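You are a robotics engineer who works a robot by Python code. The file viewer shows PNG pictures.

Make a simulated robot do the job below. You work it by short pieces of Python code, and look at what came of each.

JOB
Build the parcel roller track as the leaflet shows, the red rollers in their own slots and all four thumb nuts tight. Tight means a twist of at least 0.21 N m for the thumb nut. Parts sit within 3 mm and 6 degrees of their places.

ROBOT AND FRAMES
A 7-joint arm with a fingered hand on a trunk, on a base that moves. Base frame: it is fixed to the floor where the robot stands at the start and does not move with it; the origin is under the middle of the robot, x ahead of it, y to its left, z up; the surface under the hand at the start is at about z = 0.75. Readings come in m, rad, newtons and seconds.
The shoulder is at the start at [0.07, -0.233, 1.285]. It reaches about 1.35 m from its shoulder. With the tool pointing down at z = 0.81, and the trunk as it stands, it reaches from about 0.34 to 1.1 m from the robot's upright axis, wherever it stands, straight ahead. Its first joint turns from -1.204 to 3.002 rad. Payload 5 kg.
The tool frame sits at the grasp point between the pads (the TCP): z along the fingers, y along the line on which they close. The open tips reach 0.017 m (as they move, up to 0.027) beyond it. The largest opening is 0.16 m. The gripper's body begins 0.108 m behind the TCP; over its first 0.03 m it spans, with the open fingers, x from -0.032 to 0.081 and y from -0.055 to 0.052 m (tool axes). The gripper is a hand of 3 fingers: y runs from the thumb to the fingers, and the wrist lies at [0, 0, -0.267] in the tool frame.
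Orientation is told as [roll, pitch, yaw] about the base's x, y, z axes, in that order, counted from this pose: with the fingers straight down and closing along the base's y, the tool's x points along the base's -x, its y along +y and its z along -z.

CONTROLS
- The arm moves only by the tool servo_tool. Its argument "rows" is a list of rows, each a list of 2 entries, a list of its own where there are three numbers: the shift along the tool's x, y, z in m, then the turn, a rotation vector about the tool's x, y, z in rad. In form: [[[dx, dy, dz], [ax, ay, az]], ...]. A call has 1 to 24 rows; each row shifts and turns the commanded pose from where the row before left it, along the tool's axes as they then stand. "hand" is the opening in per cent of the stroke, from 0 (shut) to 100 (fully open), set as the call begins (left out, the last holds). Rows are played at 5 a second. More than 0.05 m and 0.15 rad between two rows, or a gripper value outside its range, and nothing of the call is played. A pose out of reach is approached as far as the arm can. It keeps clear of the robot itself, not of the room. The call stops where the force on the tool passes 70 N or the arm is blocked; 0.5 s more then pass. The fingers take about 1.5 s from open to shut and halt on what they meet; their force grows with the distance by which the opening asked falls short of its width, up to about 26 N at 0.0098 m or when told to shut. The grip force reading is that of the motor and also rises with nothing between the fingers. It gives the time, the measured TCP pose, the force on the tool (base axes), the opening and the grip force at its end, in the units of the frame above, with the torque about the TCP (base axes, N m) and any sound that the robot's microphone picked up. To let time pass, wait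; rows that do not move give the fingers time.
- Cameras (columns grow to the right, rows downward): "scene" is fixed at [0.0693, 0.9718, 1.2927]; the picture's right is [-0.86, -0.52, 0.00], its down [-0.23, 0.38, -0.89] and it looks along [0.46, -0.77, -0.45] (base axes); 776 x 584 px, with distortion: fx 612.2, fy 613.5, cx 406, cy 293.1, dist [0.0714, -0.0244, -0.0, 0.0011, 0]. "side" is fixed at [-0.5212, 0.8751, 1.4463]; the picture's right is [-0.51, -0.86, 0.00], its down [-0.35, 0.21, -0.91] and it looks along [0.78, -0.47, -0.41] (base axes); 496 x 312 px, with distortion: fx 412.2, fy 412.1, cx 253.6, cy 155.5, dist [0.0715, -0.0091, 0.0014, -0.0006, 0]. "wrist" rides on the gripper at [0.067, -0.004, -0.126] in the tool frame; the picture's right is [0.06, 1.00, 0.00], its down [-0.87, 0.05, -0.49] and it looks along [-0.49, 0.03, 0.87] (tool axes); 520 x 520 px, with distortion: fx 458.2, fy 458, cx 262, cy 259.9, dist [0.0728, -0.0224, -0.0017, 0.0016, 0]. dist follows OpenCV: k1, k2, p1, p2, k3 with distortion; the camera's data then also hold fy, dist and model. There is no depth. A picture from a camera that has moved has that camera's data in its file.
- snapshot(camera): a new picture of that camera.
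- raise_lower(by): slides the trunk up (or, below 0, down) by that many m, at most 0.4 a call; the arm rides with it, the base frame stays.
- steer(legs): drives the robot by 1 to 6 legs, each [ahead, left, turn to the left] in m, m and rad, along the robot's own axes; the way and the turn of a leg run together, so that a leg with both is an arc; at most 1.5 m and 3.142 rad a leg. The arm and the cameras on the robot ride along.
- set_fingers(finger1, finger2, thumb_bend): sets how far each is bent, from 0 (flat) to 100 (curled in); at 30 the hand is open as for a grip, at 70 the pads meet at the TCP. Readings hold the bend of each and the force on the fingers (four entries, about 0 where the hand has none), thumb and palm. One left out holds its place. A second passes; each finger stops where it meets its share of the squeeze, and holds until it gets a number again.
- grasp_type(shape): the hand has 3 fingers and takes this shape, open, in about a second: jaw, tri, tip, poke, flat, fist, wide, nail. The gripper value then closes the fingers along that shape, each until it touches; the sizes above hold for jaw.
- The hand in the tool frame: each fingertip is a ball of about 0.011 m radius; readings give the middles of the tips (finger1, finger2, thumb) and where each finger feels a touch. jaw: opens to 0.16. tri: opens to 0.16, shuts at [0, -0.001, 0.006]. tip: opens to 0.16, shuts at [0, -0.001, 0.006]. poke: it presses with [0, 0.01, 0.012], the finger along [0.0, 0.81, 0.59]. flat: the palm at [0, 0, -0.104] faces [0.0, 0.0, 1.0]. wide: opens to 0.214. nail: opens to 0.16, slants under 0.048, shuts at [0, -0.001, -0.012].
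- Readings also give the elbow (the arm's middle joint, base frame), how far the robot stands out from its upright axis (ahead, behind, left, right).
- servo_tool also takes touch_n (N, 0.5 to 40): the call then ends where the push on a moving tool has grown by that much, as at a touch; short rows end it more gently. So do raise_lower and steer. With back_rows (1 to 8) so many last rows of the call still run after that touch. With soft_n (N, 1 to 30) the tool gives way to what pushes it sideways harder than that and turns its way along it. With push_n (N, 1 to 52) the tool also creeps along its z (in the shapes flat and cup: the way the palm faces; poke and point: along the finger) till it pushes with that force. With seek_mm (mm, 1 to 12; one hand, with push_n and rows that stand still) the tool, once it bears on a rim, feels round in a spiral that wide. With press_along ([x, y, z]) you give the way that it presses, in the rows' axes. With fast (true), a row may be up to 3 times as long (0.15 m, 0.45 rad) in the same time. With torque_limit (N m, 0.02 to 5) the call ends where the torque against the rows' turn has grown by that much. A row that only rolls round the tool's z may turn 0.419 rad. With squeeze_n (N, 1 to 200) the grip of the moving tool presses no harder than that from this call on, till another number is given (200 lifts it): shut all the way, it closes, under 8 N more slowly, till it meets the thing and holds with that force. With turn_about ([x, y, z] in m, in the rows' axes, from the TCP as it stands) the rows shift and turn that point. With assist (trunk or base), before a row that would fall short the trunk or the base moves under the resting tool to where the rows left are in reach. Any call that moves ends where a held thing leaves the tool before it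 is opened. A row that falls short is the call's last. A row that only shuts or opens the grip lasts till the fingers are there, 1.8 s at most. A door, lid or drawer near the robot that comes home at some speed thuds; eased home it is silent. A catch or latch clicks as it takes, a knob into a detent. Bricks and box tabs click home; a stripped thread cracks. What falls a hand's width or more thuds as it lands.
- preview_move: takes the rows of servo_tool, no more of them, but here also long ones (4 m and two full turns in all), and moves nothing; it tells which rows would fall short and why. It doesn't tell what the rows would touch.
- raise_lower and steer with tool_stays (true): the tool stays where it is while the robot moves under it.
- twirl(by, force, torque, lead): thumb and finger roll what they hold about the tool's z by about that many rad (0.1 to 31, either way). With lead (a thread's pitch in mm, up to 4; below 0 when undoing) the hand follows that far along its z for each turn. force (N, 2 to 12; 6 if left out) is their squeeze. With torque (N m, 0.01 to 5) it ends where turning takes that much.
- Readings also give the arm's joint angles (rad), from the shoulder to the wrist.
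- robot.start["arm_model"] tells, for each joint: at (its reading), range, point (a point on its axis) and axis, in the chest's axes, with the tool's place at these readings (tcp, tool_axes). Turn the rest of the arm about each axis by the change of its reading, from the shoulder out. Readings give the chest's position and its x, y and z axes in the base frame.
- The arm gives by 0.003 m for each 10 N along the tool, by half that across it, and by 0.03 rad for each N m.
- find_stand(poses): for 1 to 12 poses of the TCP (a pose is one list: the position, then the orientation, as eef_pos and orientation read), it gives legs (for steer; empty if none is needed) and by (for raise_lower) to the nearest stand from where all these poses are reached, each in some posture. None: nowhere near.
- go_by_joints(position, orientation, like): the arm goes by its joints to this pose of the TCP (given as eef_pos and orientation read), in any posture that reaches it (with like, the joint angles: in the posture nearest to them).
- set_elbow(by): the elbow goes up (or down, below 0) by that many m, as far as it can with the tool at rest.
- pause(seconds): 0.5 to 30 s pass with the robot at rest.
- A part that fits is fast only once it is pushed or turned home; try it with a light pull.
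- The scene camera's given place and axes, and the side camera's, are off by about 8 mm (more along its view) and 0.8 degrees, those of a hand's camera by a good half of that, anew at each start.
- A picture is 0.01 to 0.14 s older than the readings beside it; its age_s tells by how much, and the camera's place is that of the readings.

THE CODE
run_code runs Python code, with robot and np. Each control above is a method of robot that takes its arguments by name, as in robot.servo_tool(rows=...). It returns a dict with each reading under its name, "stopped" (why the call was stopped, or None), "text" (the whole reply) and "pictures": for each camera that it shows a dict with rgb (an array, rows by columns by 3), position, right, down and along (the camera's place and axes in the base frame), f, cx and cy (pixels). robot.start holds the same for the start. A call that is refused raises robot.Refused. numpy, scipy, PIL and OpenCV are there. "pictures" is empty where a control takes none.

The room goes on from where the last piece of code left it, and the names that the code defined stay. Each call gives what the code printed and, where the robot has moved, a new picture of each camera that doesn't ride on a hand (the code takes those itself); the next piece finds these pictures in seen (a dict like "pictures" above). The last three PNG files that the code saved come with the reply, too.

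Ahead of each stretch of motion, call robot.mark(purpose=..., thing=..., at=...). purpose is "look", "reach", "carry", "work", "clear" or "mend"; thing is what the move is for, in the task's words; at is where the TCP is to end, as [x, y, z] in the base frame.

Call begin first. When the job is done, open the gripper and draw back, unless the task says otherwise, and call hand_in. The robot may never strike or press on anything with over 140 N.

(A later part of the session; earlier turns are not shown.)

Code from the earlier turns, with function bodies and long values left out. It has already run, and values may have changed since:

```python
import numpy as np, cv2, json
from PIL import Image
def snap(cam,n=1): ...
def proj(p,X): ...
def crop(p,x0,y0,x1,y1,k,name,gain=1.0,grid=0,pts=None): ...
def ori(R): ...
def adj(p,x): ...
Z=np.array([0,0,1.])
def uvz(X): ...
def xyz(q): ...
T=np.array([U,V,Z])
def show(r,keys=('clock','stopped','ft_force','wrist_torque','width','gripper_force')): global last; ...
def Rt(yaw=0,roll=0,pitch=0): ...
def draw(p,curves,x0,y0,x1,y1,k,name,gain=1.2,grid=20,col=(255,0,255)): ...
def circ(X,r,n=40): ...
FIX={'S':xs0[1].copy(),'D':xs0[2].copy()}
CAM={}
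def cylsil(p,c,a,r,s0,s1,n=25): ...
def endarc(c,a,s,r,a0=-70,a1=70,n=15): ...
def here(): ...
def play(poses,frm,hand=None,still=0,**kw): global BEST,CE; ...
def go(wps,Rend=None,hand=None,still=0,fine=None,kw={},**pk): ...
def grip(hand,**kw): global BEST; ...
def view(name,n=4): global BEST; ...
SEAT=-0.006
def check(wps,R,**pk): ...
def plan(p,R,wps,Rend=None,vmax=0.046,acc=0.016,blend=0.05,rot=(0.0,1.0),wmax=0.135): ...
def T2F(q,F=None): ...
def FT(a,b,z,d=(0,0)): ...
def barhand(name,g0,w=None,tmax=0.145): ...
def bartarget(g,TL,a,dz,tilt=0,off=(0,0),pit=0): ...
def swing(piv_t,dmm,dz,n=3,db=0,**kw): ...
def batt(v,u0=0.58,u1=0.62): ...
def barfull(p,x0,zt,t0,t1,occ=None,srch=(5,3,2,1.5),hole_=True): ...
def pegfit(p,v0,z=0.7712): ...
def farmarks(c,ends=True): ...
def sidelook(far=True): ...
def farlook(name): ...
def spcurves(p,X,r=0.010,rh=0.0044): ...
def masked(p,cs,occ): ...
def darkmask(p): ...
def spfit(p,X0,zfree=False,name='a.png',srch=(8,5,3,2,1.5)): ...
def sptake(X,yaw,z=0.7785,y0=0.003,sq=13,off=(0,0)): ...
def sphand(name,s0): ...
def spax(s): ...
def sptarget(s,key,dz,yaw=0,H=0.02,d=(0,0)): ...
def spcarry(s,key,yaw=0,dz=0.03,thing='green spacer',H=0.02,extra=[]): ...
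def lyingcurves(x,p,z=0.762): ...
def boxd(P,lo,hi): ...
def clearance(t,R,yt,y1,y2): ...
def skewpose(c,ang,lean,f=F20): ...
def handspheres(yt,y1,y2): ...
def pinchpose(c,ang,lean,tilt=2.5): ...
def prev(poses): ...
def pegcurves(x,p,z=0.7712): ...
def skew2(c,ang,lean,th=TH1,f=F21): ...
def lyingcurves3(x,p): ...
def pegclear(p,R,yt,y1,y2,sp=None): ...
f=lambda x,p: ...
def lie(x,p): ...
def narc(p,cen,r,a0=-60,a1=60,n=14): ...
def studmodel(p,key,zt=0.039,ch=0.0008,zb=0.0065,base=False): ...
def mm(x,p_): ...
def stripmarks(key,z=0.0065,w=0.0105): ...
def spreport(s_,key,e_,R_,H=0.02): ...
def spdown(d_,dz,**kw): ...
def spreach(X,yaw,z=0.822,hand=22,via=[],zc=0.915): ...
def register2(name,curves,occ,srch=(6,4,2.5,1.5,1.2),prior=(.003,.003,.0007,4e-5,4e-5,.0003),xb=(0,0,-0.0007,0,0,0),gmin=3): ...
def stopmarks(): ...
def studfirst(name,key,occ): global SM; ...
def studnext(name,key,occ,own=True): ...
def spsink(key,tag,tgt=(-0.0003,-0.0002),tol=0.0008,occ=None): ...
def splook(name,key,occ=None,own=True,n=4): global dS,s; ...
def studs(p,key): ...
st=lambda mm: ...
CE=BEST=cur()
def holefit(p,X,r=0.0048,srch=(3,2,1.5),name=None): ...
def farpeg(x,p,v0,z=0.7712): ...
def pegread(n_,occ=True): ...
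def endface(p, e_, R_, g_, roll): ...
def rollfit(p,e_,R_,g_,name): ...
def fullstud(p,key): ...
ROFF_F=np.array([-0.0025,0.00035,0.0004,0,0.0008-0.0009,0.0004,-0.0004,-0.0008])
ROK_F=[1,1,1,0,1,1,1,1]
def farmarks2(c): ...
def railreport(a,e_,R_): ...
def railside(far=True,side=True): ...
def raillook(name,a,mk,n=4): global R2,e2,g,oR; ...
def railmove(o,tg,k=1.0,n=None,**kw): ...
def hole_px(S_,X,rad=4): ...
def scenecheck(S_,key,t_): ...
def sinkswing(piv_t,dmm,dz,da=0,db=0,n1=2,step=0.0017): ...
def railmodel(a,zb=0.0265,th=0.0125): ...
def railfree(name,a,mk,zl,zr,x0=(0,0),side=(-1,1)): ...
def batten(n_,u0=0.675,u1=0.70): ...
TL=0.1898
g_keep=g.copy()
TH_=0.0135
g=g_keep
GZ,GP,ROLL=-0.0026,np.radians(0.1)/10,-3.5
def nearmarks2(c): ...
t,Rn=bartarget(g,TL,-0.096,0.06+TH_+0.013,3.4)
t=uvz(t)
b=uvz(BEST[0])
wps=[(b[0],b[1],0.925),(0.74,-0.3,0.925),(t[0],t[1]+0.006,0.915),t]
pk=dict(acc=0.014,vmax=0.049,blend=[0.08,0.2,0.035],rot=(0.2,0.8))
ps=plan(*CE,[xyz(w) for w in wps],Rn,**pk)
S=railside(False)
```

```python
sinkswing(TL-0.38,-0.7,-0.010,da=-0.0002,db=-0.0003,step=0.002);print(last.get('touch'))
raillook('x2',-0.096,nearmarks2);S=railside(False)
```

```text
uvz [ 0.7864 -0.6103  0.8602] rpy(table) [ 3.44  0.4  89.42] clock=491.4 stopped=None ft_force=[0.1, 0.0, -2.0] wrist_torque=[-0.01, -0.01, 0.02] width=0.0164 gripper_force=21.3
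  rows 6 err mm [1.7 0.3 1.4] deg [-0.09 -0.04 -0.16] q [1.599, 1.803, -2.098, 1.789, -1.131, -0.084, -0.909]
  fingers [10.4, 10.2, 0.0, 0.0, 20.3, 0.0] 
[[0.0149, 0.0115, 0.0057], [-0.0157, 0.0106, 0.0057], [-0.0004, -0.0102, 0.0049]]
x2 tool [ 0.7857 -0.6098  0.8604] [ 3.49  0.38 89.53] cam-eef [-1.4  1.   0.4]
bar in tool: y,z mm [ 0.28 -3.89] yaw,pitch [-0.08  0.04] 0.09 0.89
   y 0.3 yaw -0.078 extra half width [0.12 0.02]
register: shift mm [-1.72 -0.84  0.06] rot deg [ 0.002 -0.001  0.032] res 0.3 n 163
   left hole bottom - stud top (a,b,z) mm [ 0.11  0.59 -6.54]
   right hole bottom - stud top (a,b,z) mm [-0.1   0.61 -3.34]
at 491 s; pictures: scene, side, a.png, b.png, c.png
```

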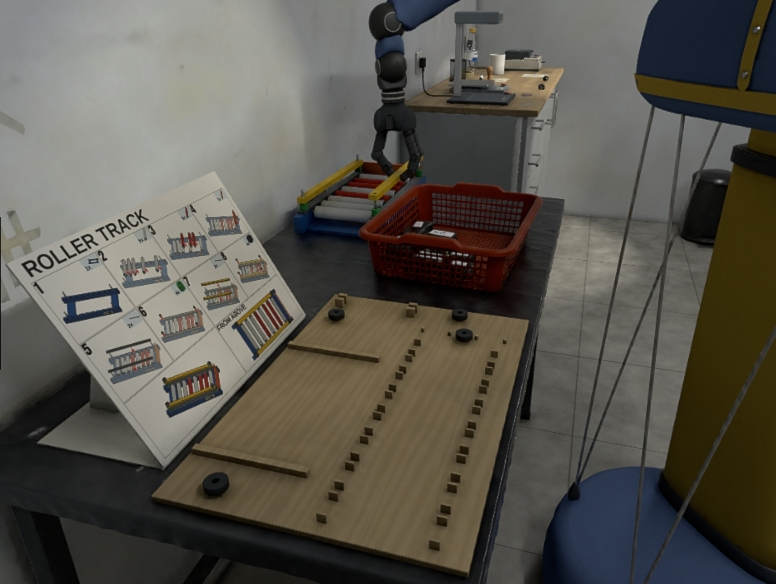

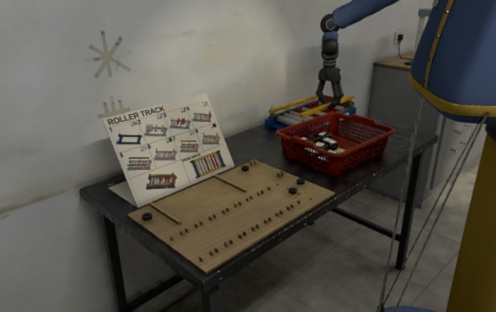

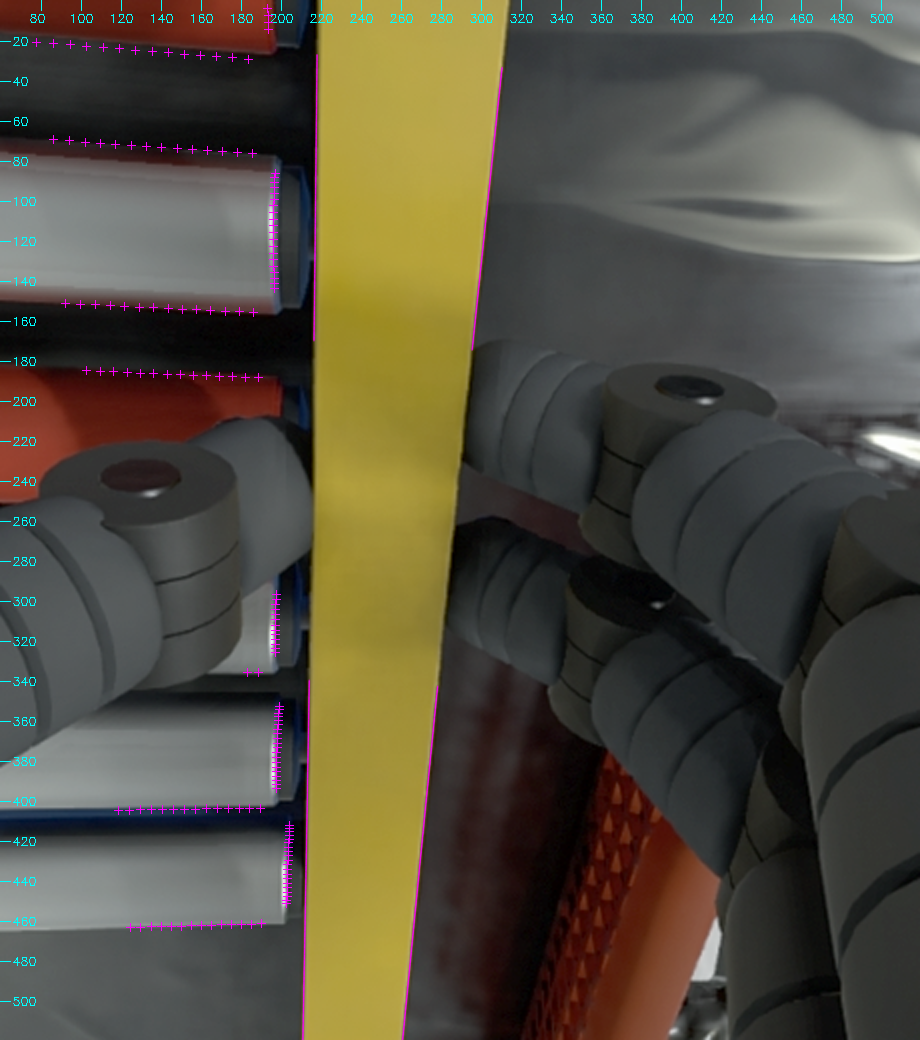

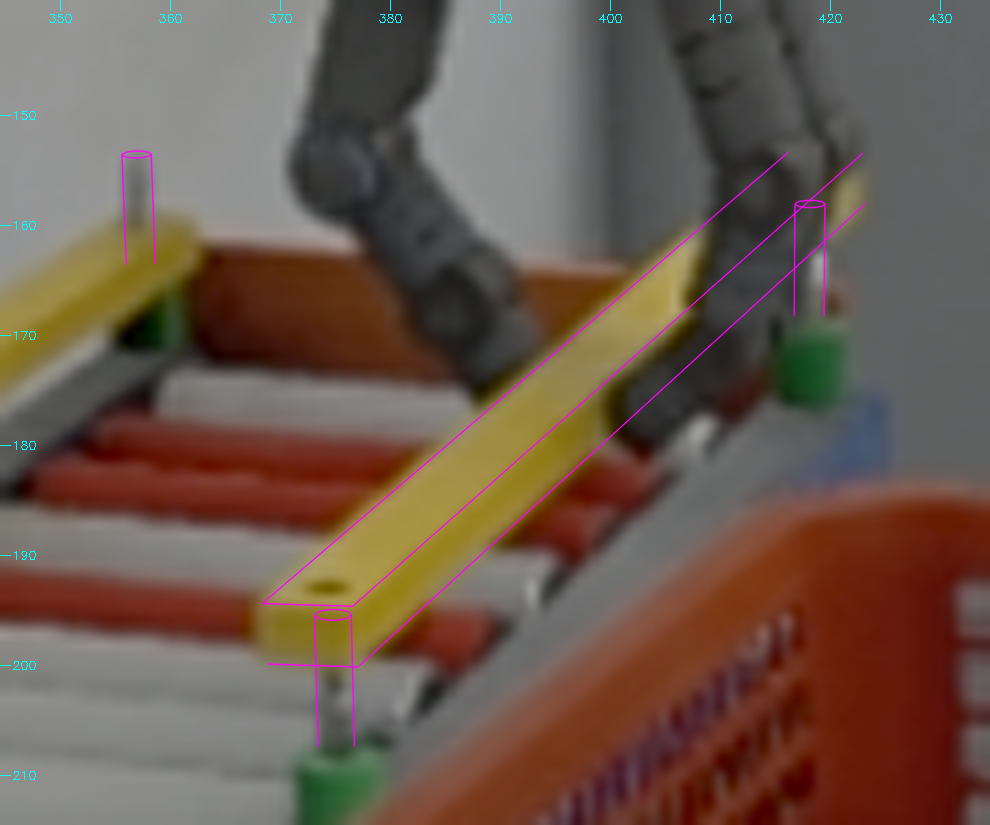

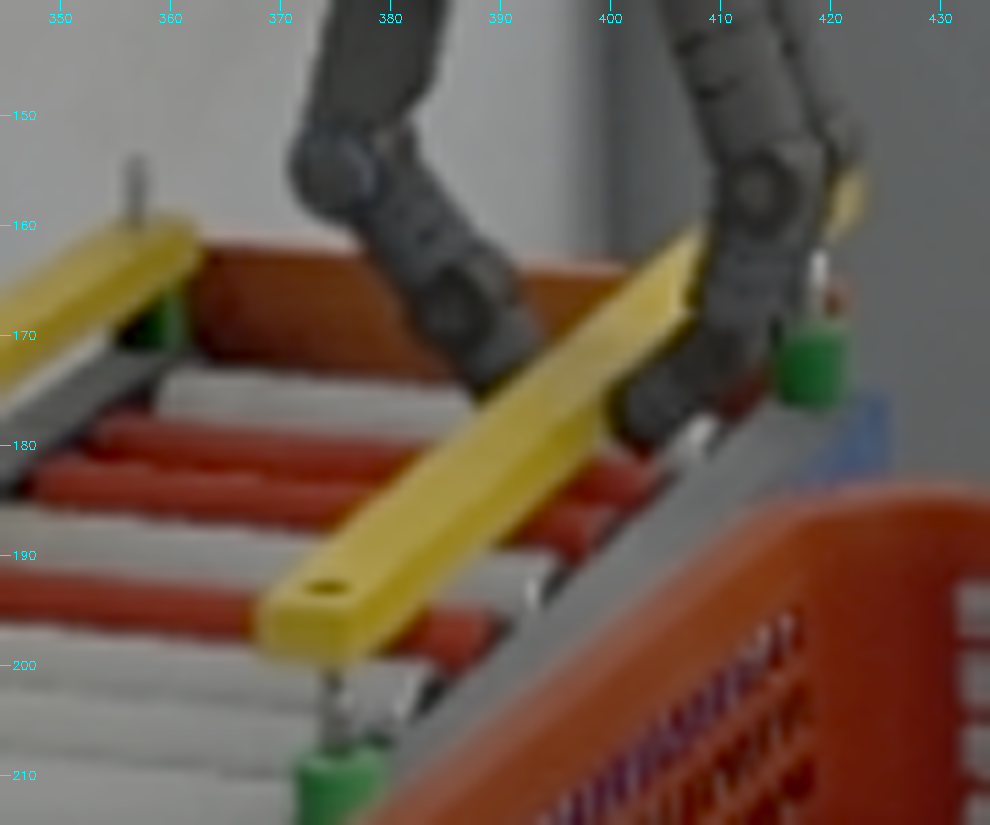

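```python
b=uvz(BEST[0]);robot.mark(purpose='carry',thing='yellow rail',at=list(xyz(b-[0,0,0.026])))
r=play([(xyz(b+[-0.0003*min(1,k/2),-0.0003*min(1,k/2),-0.0245*k/6]),BEST[1]) for k in range(1,7)],BEST,touch_n=7);print(last.get('touch'))
raillook('x3',-0.096,nearmarks2);S=railside(False)
```

```text
uvz [ 0.7852 -0.6107  0.8349] rpy(table) [ 3.44  0.4  89.42] clock=493.0 stopped=None ft_force=[-2.3, -1.1, -0.6] wrist_torque=[0.04, 0.01, 0.01] width=0.0164 gripper_force=21.8
  rows 6 err mm [-0.2 -0.6 -1. ] deg [-0.02 -0.06 -0.11] q [1.571, 1.773, -2.142, 1.765, -1.058, -0.077, -0.908]
  fingers [10.7, 10.7, 0.0, 0.0, 19.9, 0.0] 
[[0.0153, 0.0115, 0.0051], [-0.0139, 0.0108, 0.0052], [0.0005, -0.01, 0.005]]
x3 tool [ 0.785  -0.6104  0.8346] [ 3.44  0.36 89.51] cam-eef [-0.5  0.4 -0.5]
bar in tool: y,z mm [ 0.34 -3.91] yaw,pitch [-0.07 -0.16] 0.1 0.89
   y 0.36 yaw -0.068 extra half width [0.13 0.06]
register: shift mm [-0.79 -0.2   0.39] rot deg [ 0.006 -0.001  0.059] res 0.35 n 176
   left hole bottom - stud top (a,b,z) mm [  0.18   0.58 -31.89]
   right hole bottom - stud top (a,b,z) mm [  0.08   0.6  -28.82]
at 493 s; pictures: scene, side, a.png, b.png, c.png
```

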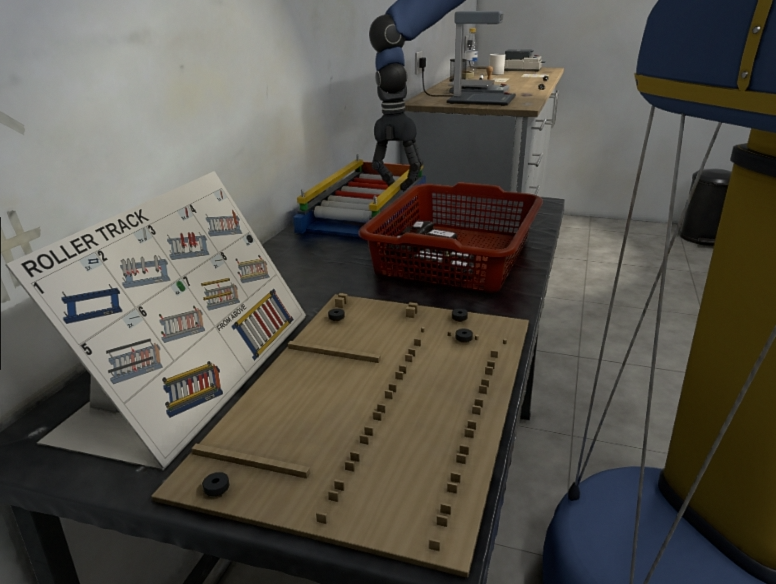

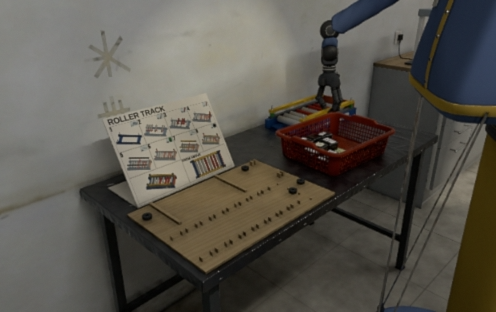

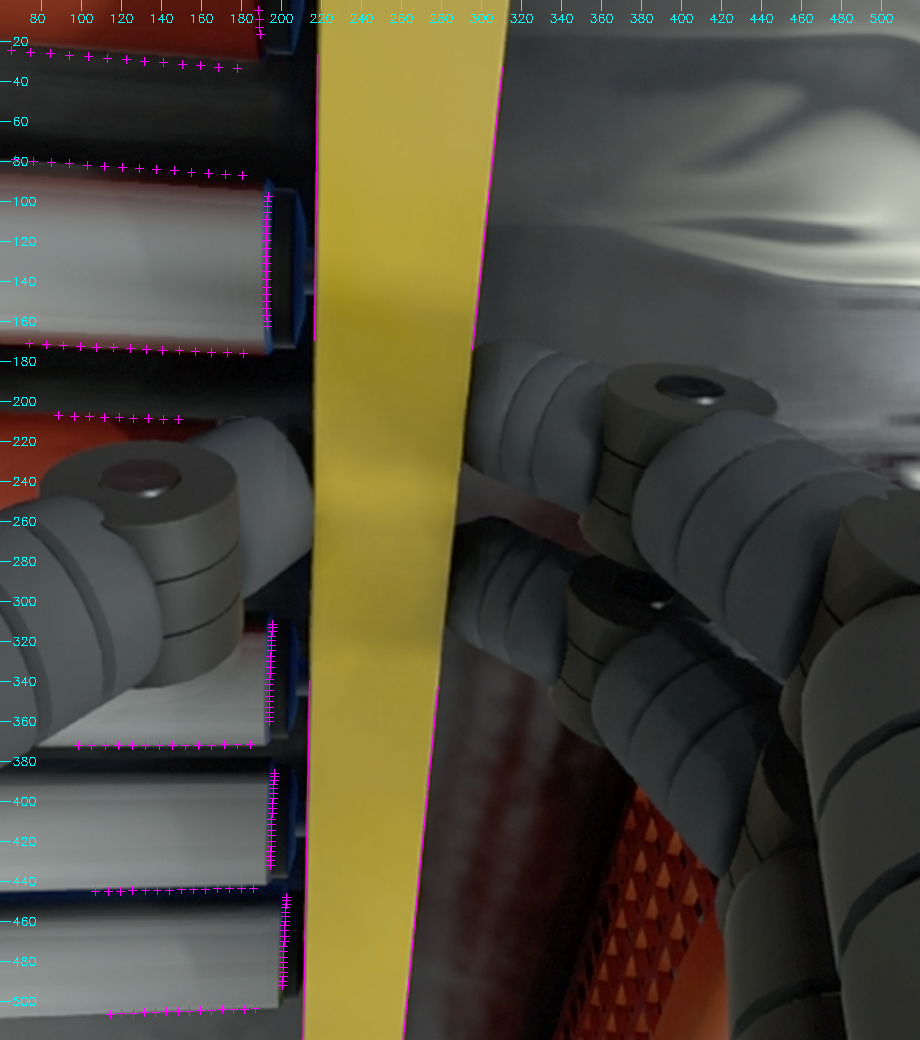

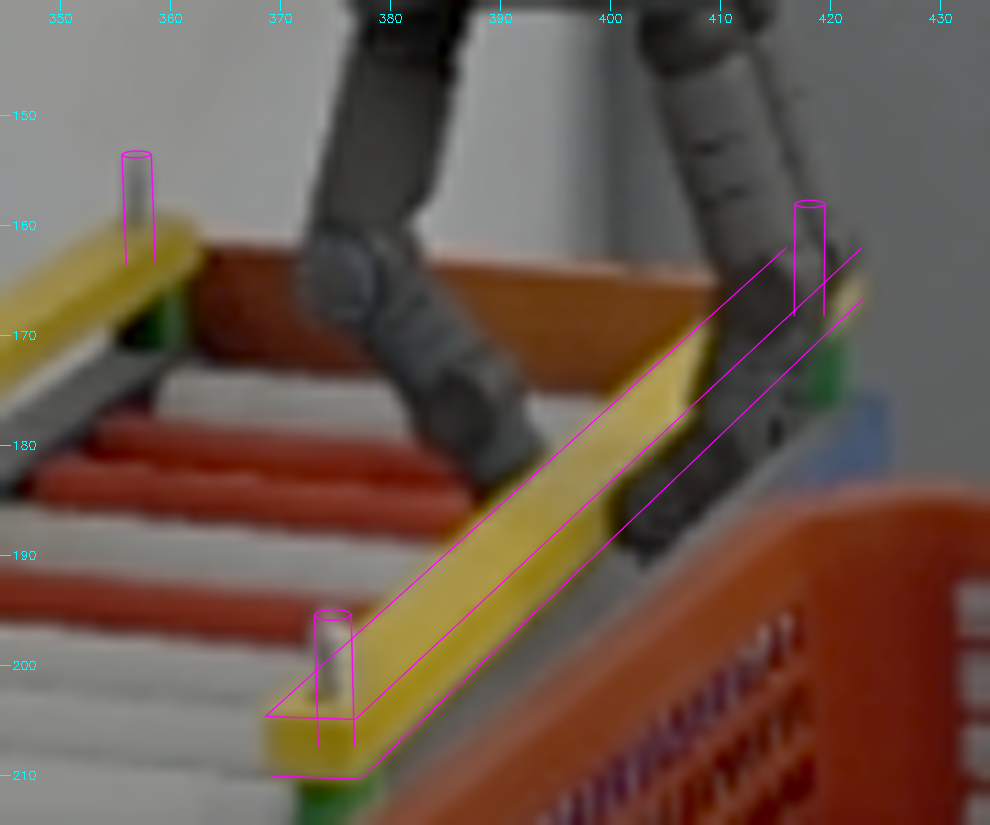

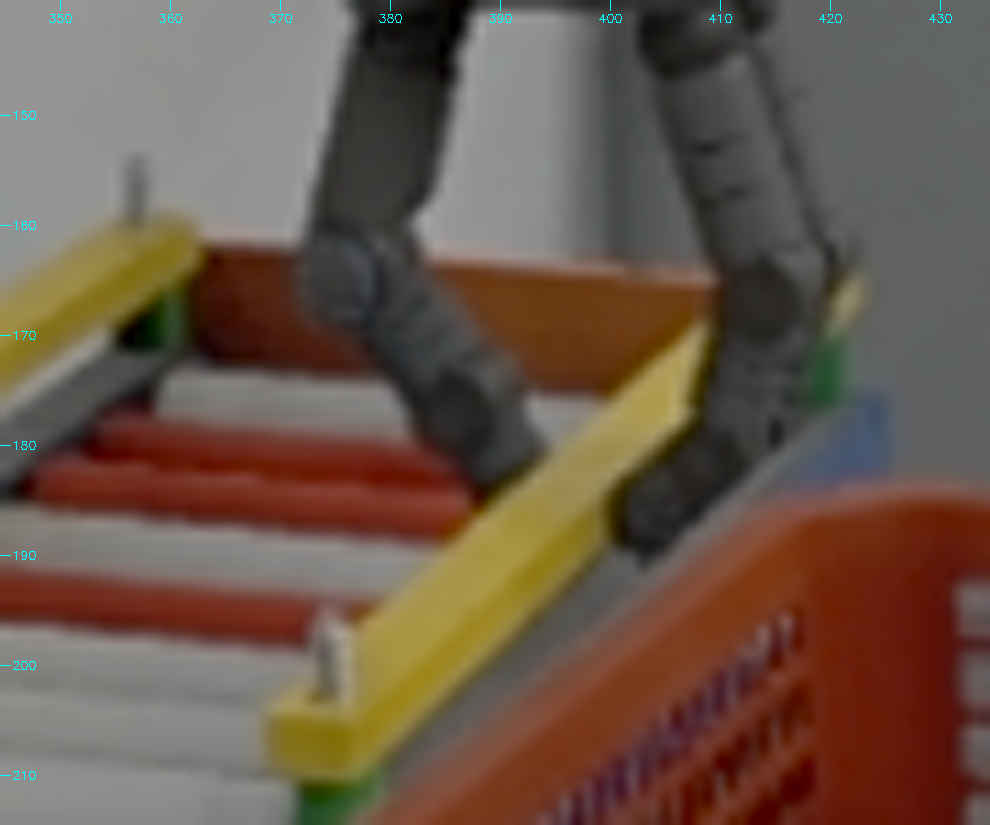

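```python
robot.mark(purpose='clear',thing='yellow rail',at=list(BEST[0]+0.08*Z))
grip(17)
S=adj(snap('scene',12),FIX['S']);draw(S,[proj(S,k) for k in railmodel(-0.096,0.027,0.0135)],345,140,435,215,11,'b.png',1.6,10)
A=crop(CAM['o0'],200,285,290,375,6,'a.png',2.2);B=crop(CAM['o1'],195,370,295,470,5,'a.png',2.2);C=crop(S,195,462,240,507,12,'a.png',2.2)
im=np.zeros((1080,1080,3),np.uint8);im[:540,:540]=A;im[:500,540:1040]=B;im[540:,:540]=C
im[540:1080,540:1080]=crop(S,440,300,485,345,12,'a.png',2.2)
Image.fromarray(im).save('a.png')
print([k for k in CAM])
```

```text
uvz [ 0.786  -0.6096  0.8336] rpy(table) [ 3.44  0.29 89.42] clock=494.5 stopped=None ft_force=[-0.4, 0.2, 0.8] wrist_torque=[-0.04, 0.01, 0.0] width=0.0262 gripper_force=0.0
  fingers [0.1, 0.1, 0.1, 0.1, 0.1, 0.1] 
  tips [[0.0145, 0.0236, 0.0057], [-0.0152, 0.023, 0.0062], [-0.0003, -0.0257, 0.0043]]
['S', 'D', 'W0', 'W1', 'W2', 'W3', 'W4', 'W5', 'W6', 'W7', 'W7b', 'F1', 'F2', 'F3', 'F4', 'F5', 'F6', 'F7', 'F8', 'R6a', 'R6b', 'R6c', 'R6d', 'R6e', 'M1', 'M2', 'M3', 'M4', 'M5', 'M6', 'M7', 'S2a', 'S2b', 'L5', 'R5a', 'R5b', 'S3a', 'S3b', 'R4a', 'R4b', 'R4c', 'R4d', 'S5a', 'S5b', 'R3a', 'R3b', 'S8a', 'S8b', 'S8c', 'F9', 'R7a', 'R7b', 'S6a', 'S6b', 'R8a', 'R8b', 'S7a', 'S7b', 'S7c', 'S7d', 'S7e', 'S7f', 'S7g', 'R2a', 'R2b', 'R2c', 'S4a', 'S4f', 'S4g', 'S4h', 'S2', 'E1', 'E2', 'E3', 'E4', 'S3', 'E5', 'E6', 'E7', 'S4', 'D2', 'B1', 'S5', 'B2', 'B3', 'B4', 'B5', 'B6', 'S6', 'D3', 'B7', 'B8', 'B9', 'B10', 'B11', 'B12', 'B13', 'B14', 'A1', 'A2', 'A3', 'A4', 'A5', 'A6', 'A7', 'A8', 'A9', 'A10', 'P1', 'P2', 'P3', 'P4', 'P5', 'P6', 'T1', 'T2', 'T3', 'T4', 'T5', 'T6', 'T7', 'T8', 'm0', 'm1', 'm2', 'm3', 'm4', 'm5', 'm6', 'm7', 'm8', 'm9', 'm10', 'm11', 'm12', 'm13', 'm14', 'm15', 'n0', 'n1', 'n2', 'n3', 'n4', 'o0', 'o1',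 'o2', 'o3', 'p0', 'p1', 'p20', 'p21', 'p2s', 'p4', 'q0', 'q1', 'q2', 'q3', 'r0', 'r1', 'r20', 'r21', 'r2s', 'r4', 's0', 's1', 's2', 's3', 't0', 't1', 't20', 't2s', 't4', 'u0', 'u1', 'u2', 'u3', 'u4', 'u5', 'v0', 'v1', 'v2', 'v3', 'v4', 'v5', 'w0', 'w1', 'w2', 'w3', 'x0', 'x1', 'x2', 'x3']
at 495 s; pictures: scene, side, b.png, a.png
```

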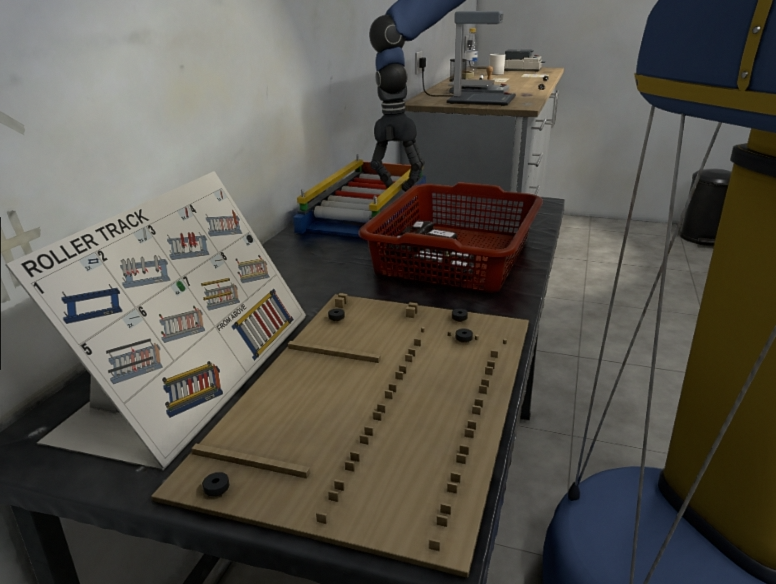

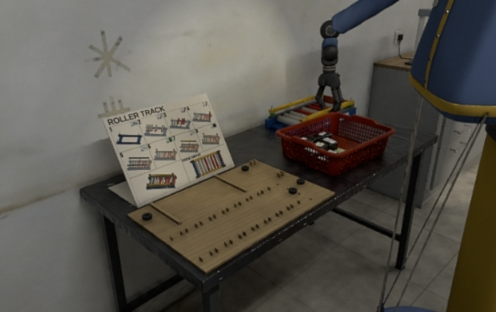

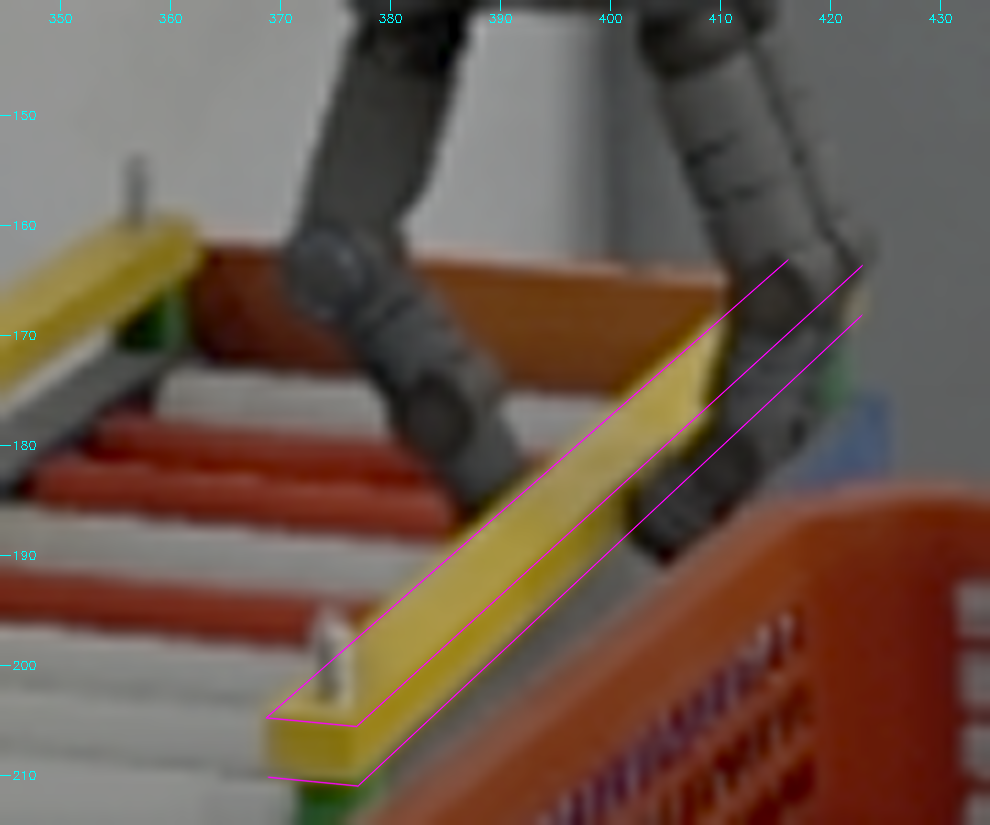

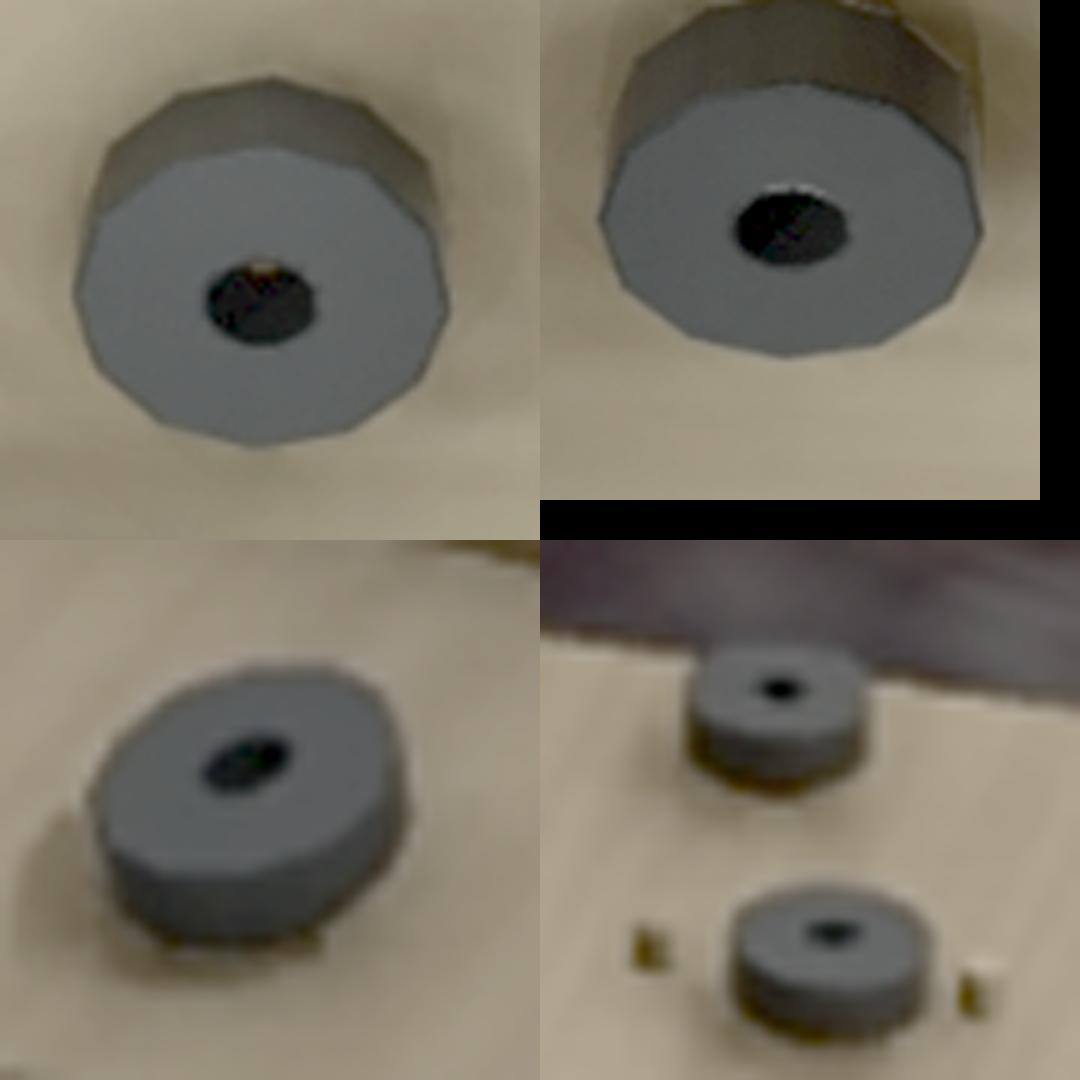

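```python
import inspect
pS=adj(snap('scene',4),FIX['S']);pD=adj(snap('side',4),FIX['D'])
NUT={1:(0.6835,0.4542),2:(0.7105,0.0173),3:(0.4714,0.0264),4:(0.494,-0.0436)}
cs=[proj(pS,circ(xyz([*NUT[k],0.774]),0.015)) for k in NUT]
draw(pS,cs,0,0,776,584,2,'a.png',1.2,50)
allp=np.concatenate(cs);print(allp.min(0),allp.max(0))
c=proj(pS,xyz([*NUT[1],0.77])).round().astype(int);print(c)
crop(pS,c[0]-40,c[1]-30,c[0]+40,c[1]+30,12,'b.png',1.5,10)
draw(pD,[proj(pD,circ(xyz([*NUT[k],0.774]),0.015)) for k in NUT],0,0,496,312,3,'c.png',1.2,50)
```

```text
[202.1958 307.3327] [472.8208 489.9028]
[216 483]
at 495 s; pictures: a.png, b.png, c.png
```

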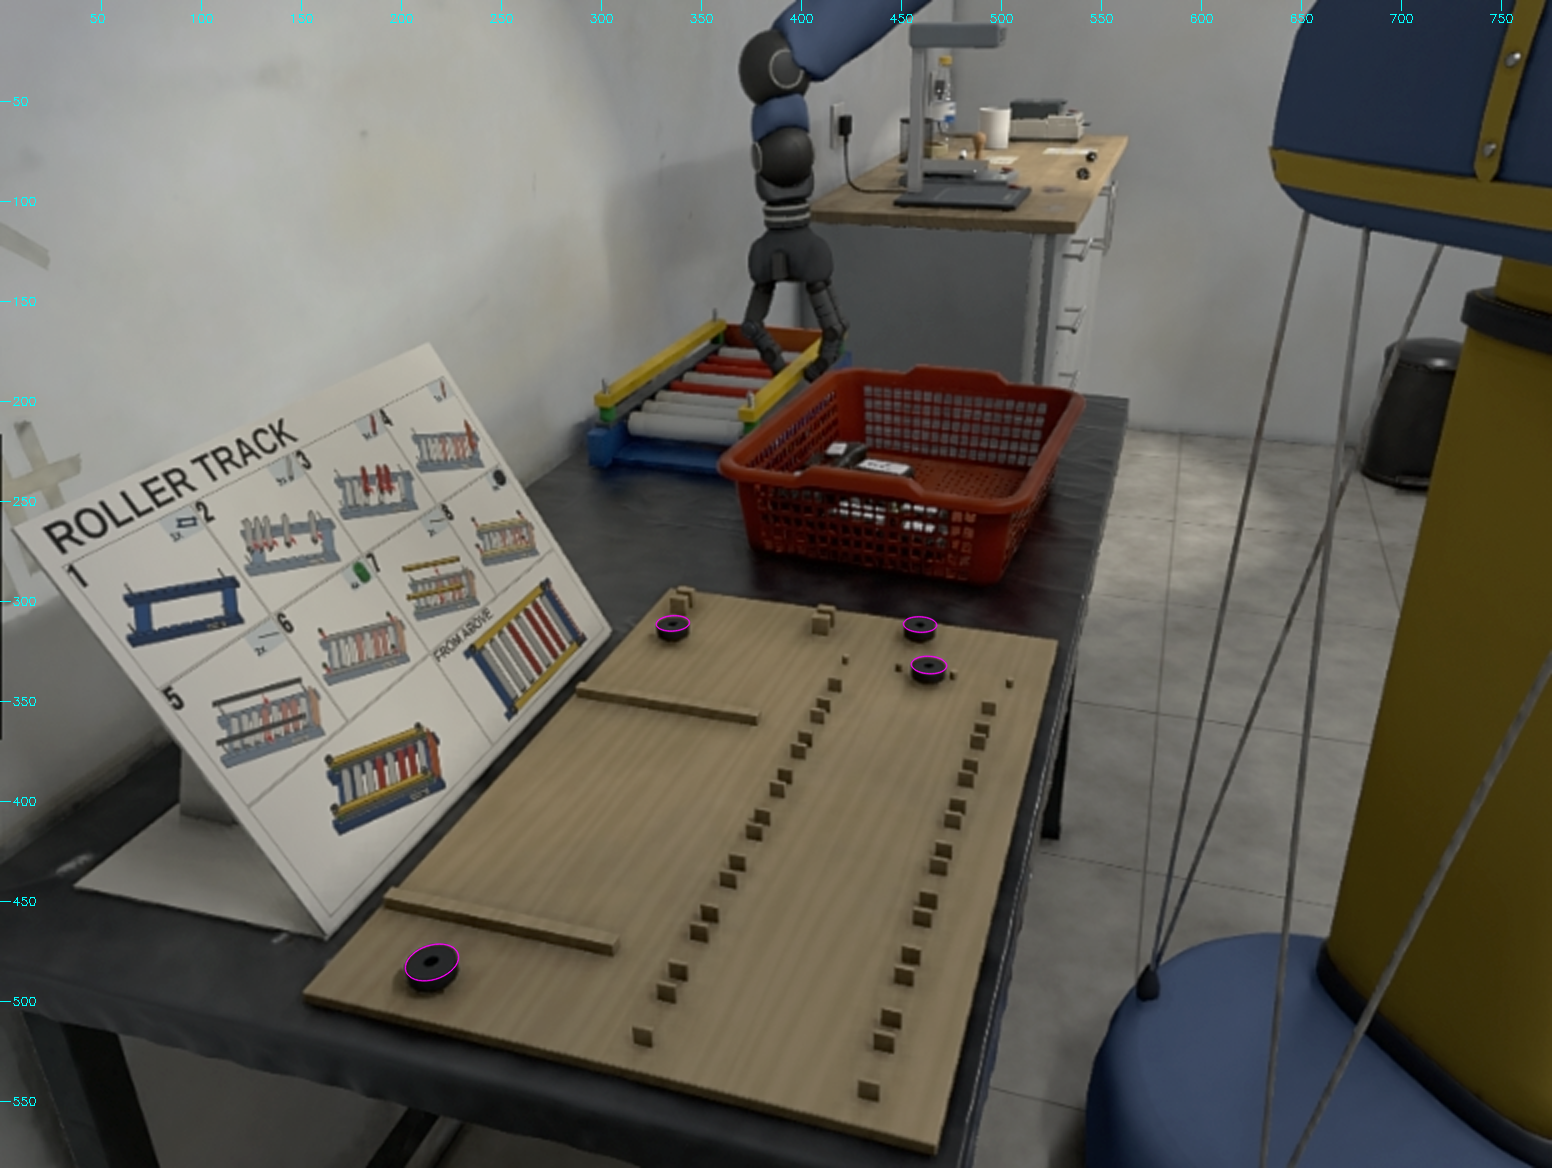

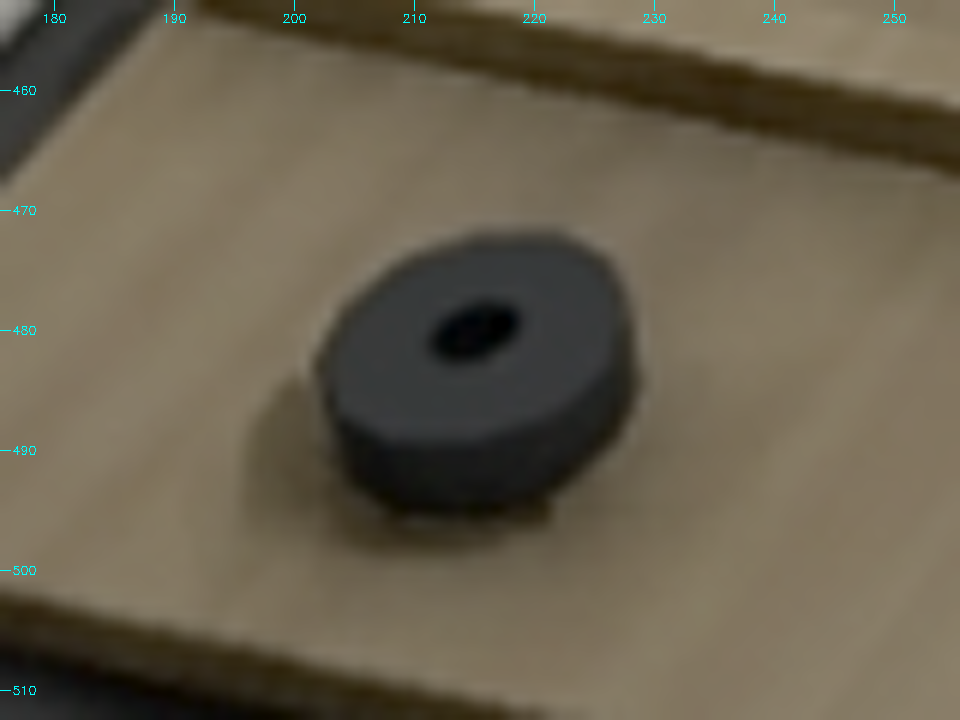

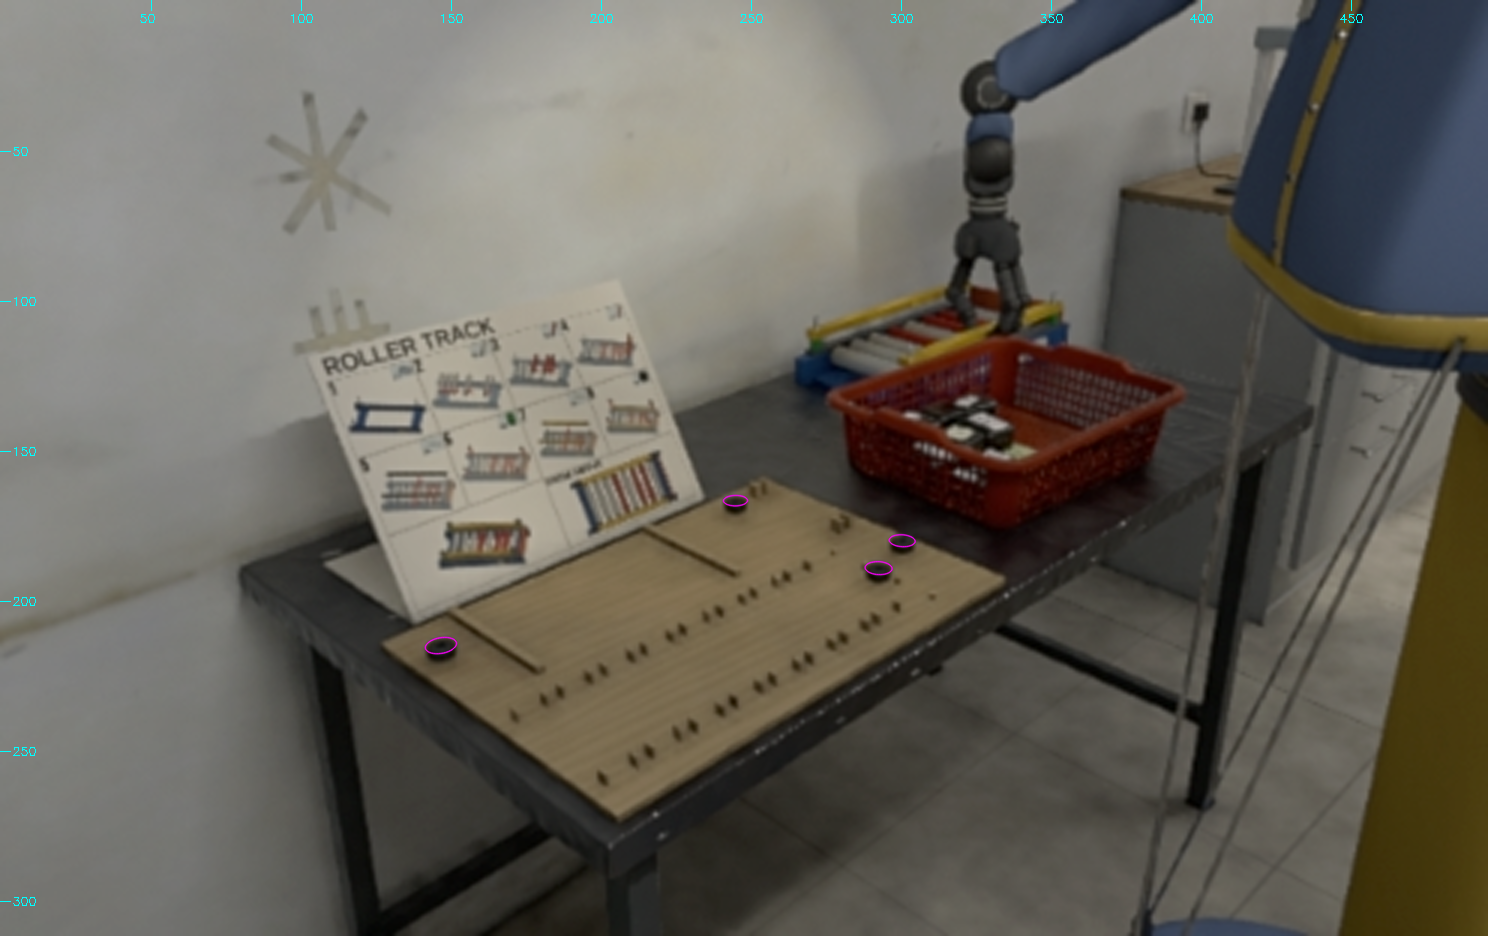

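```python
def nreach(X,yaw,z=0.818,hand=25,via=[],zc=0.915,rot=(0.15,0.85),z0=None):
    Rn=Rt(yaw,0);t=uvz(X-Rn@np.array([0,0.0025,0]));t[2]=z;b=uvz(BEST[0])
    robot.mark(purpose='reach',thing='black thumb nut',at=list(xyz([t[0],t[1],0.779])))
    wps=[(b[0],b[1],z0 or zc+0.008)]+via+[(t[0],t[1],zc),t];pk=dict(acc=0.016,vmax=0.049,blend=[0.035]+[0.12]*len(via)+[0.045],rot=rot)
    if check(wps,Rn,**pk): go(wps,Rn,hand=hand,fine=False,**pk)
nreach(xyz([*NUT[4],0.774]),0)
p=view('n4a',4)
crop(p,0,0,520,520,2,'a.png',1.4,40)
c=proj(p,xyz([*NUT[4],0.774])).round().astype(int);print(c)
draw(p,[proj(p,circ(xyz([*NUT[4],0.774]),0.015))],c[0]-70,c[1]-60,c[0]+70,c[1]+80,7,'b.png',2.0,10)
```

```text
preview: every row is in reach
uvz [ 0.4921 -0.048   0.8212] rpy(table) [-0.06  0.23  0.1 ] clock=499.1 stopped=None ft_force=[0.2, 0.7, 0.3] wrist_torque=[-0.05, 0.01, 0.04] width=0.039 gripper_force=0.1
  rows 21 err mm [-1.9 -1.9  3.2] deg [-0.06  0.23  0.1 ] q [1.377, 0.714, -2.059, 2.239, -1.157, -0.487, 2.147]
  fingers [0.0, 0.0, 0.0, 0.1, 0.0, 0.0] 
n4a tool [ 0.492  -0.048   0.8206] [-0.15  0.22  0.1 ] cam-eef [-0.2 -0.  -1.2]
[264 203]
at 499 s; pictures: scene, side, a.png, b.png
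```

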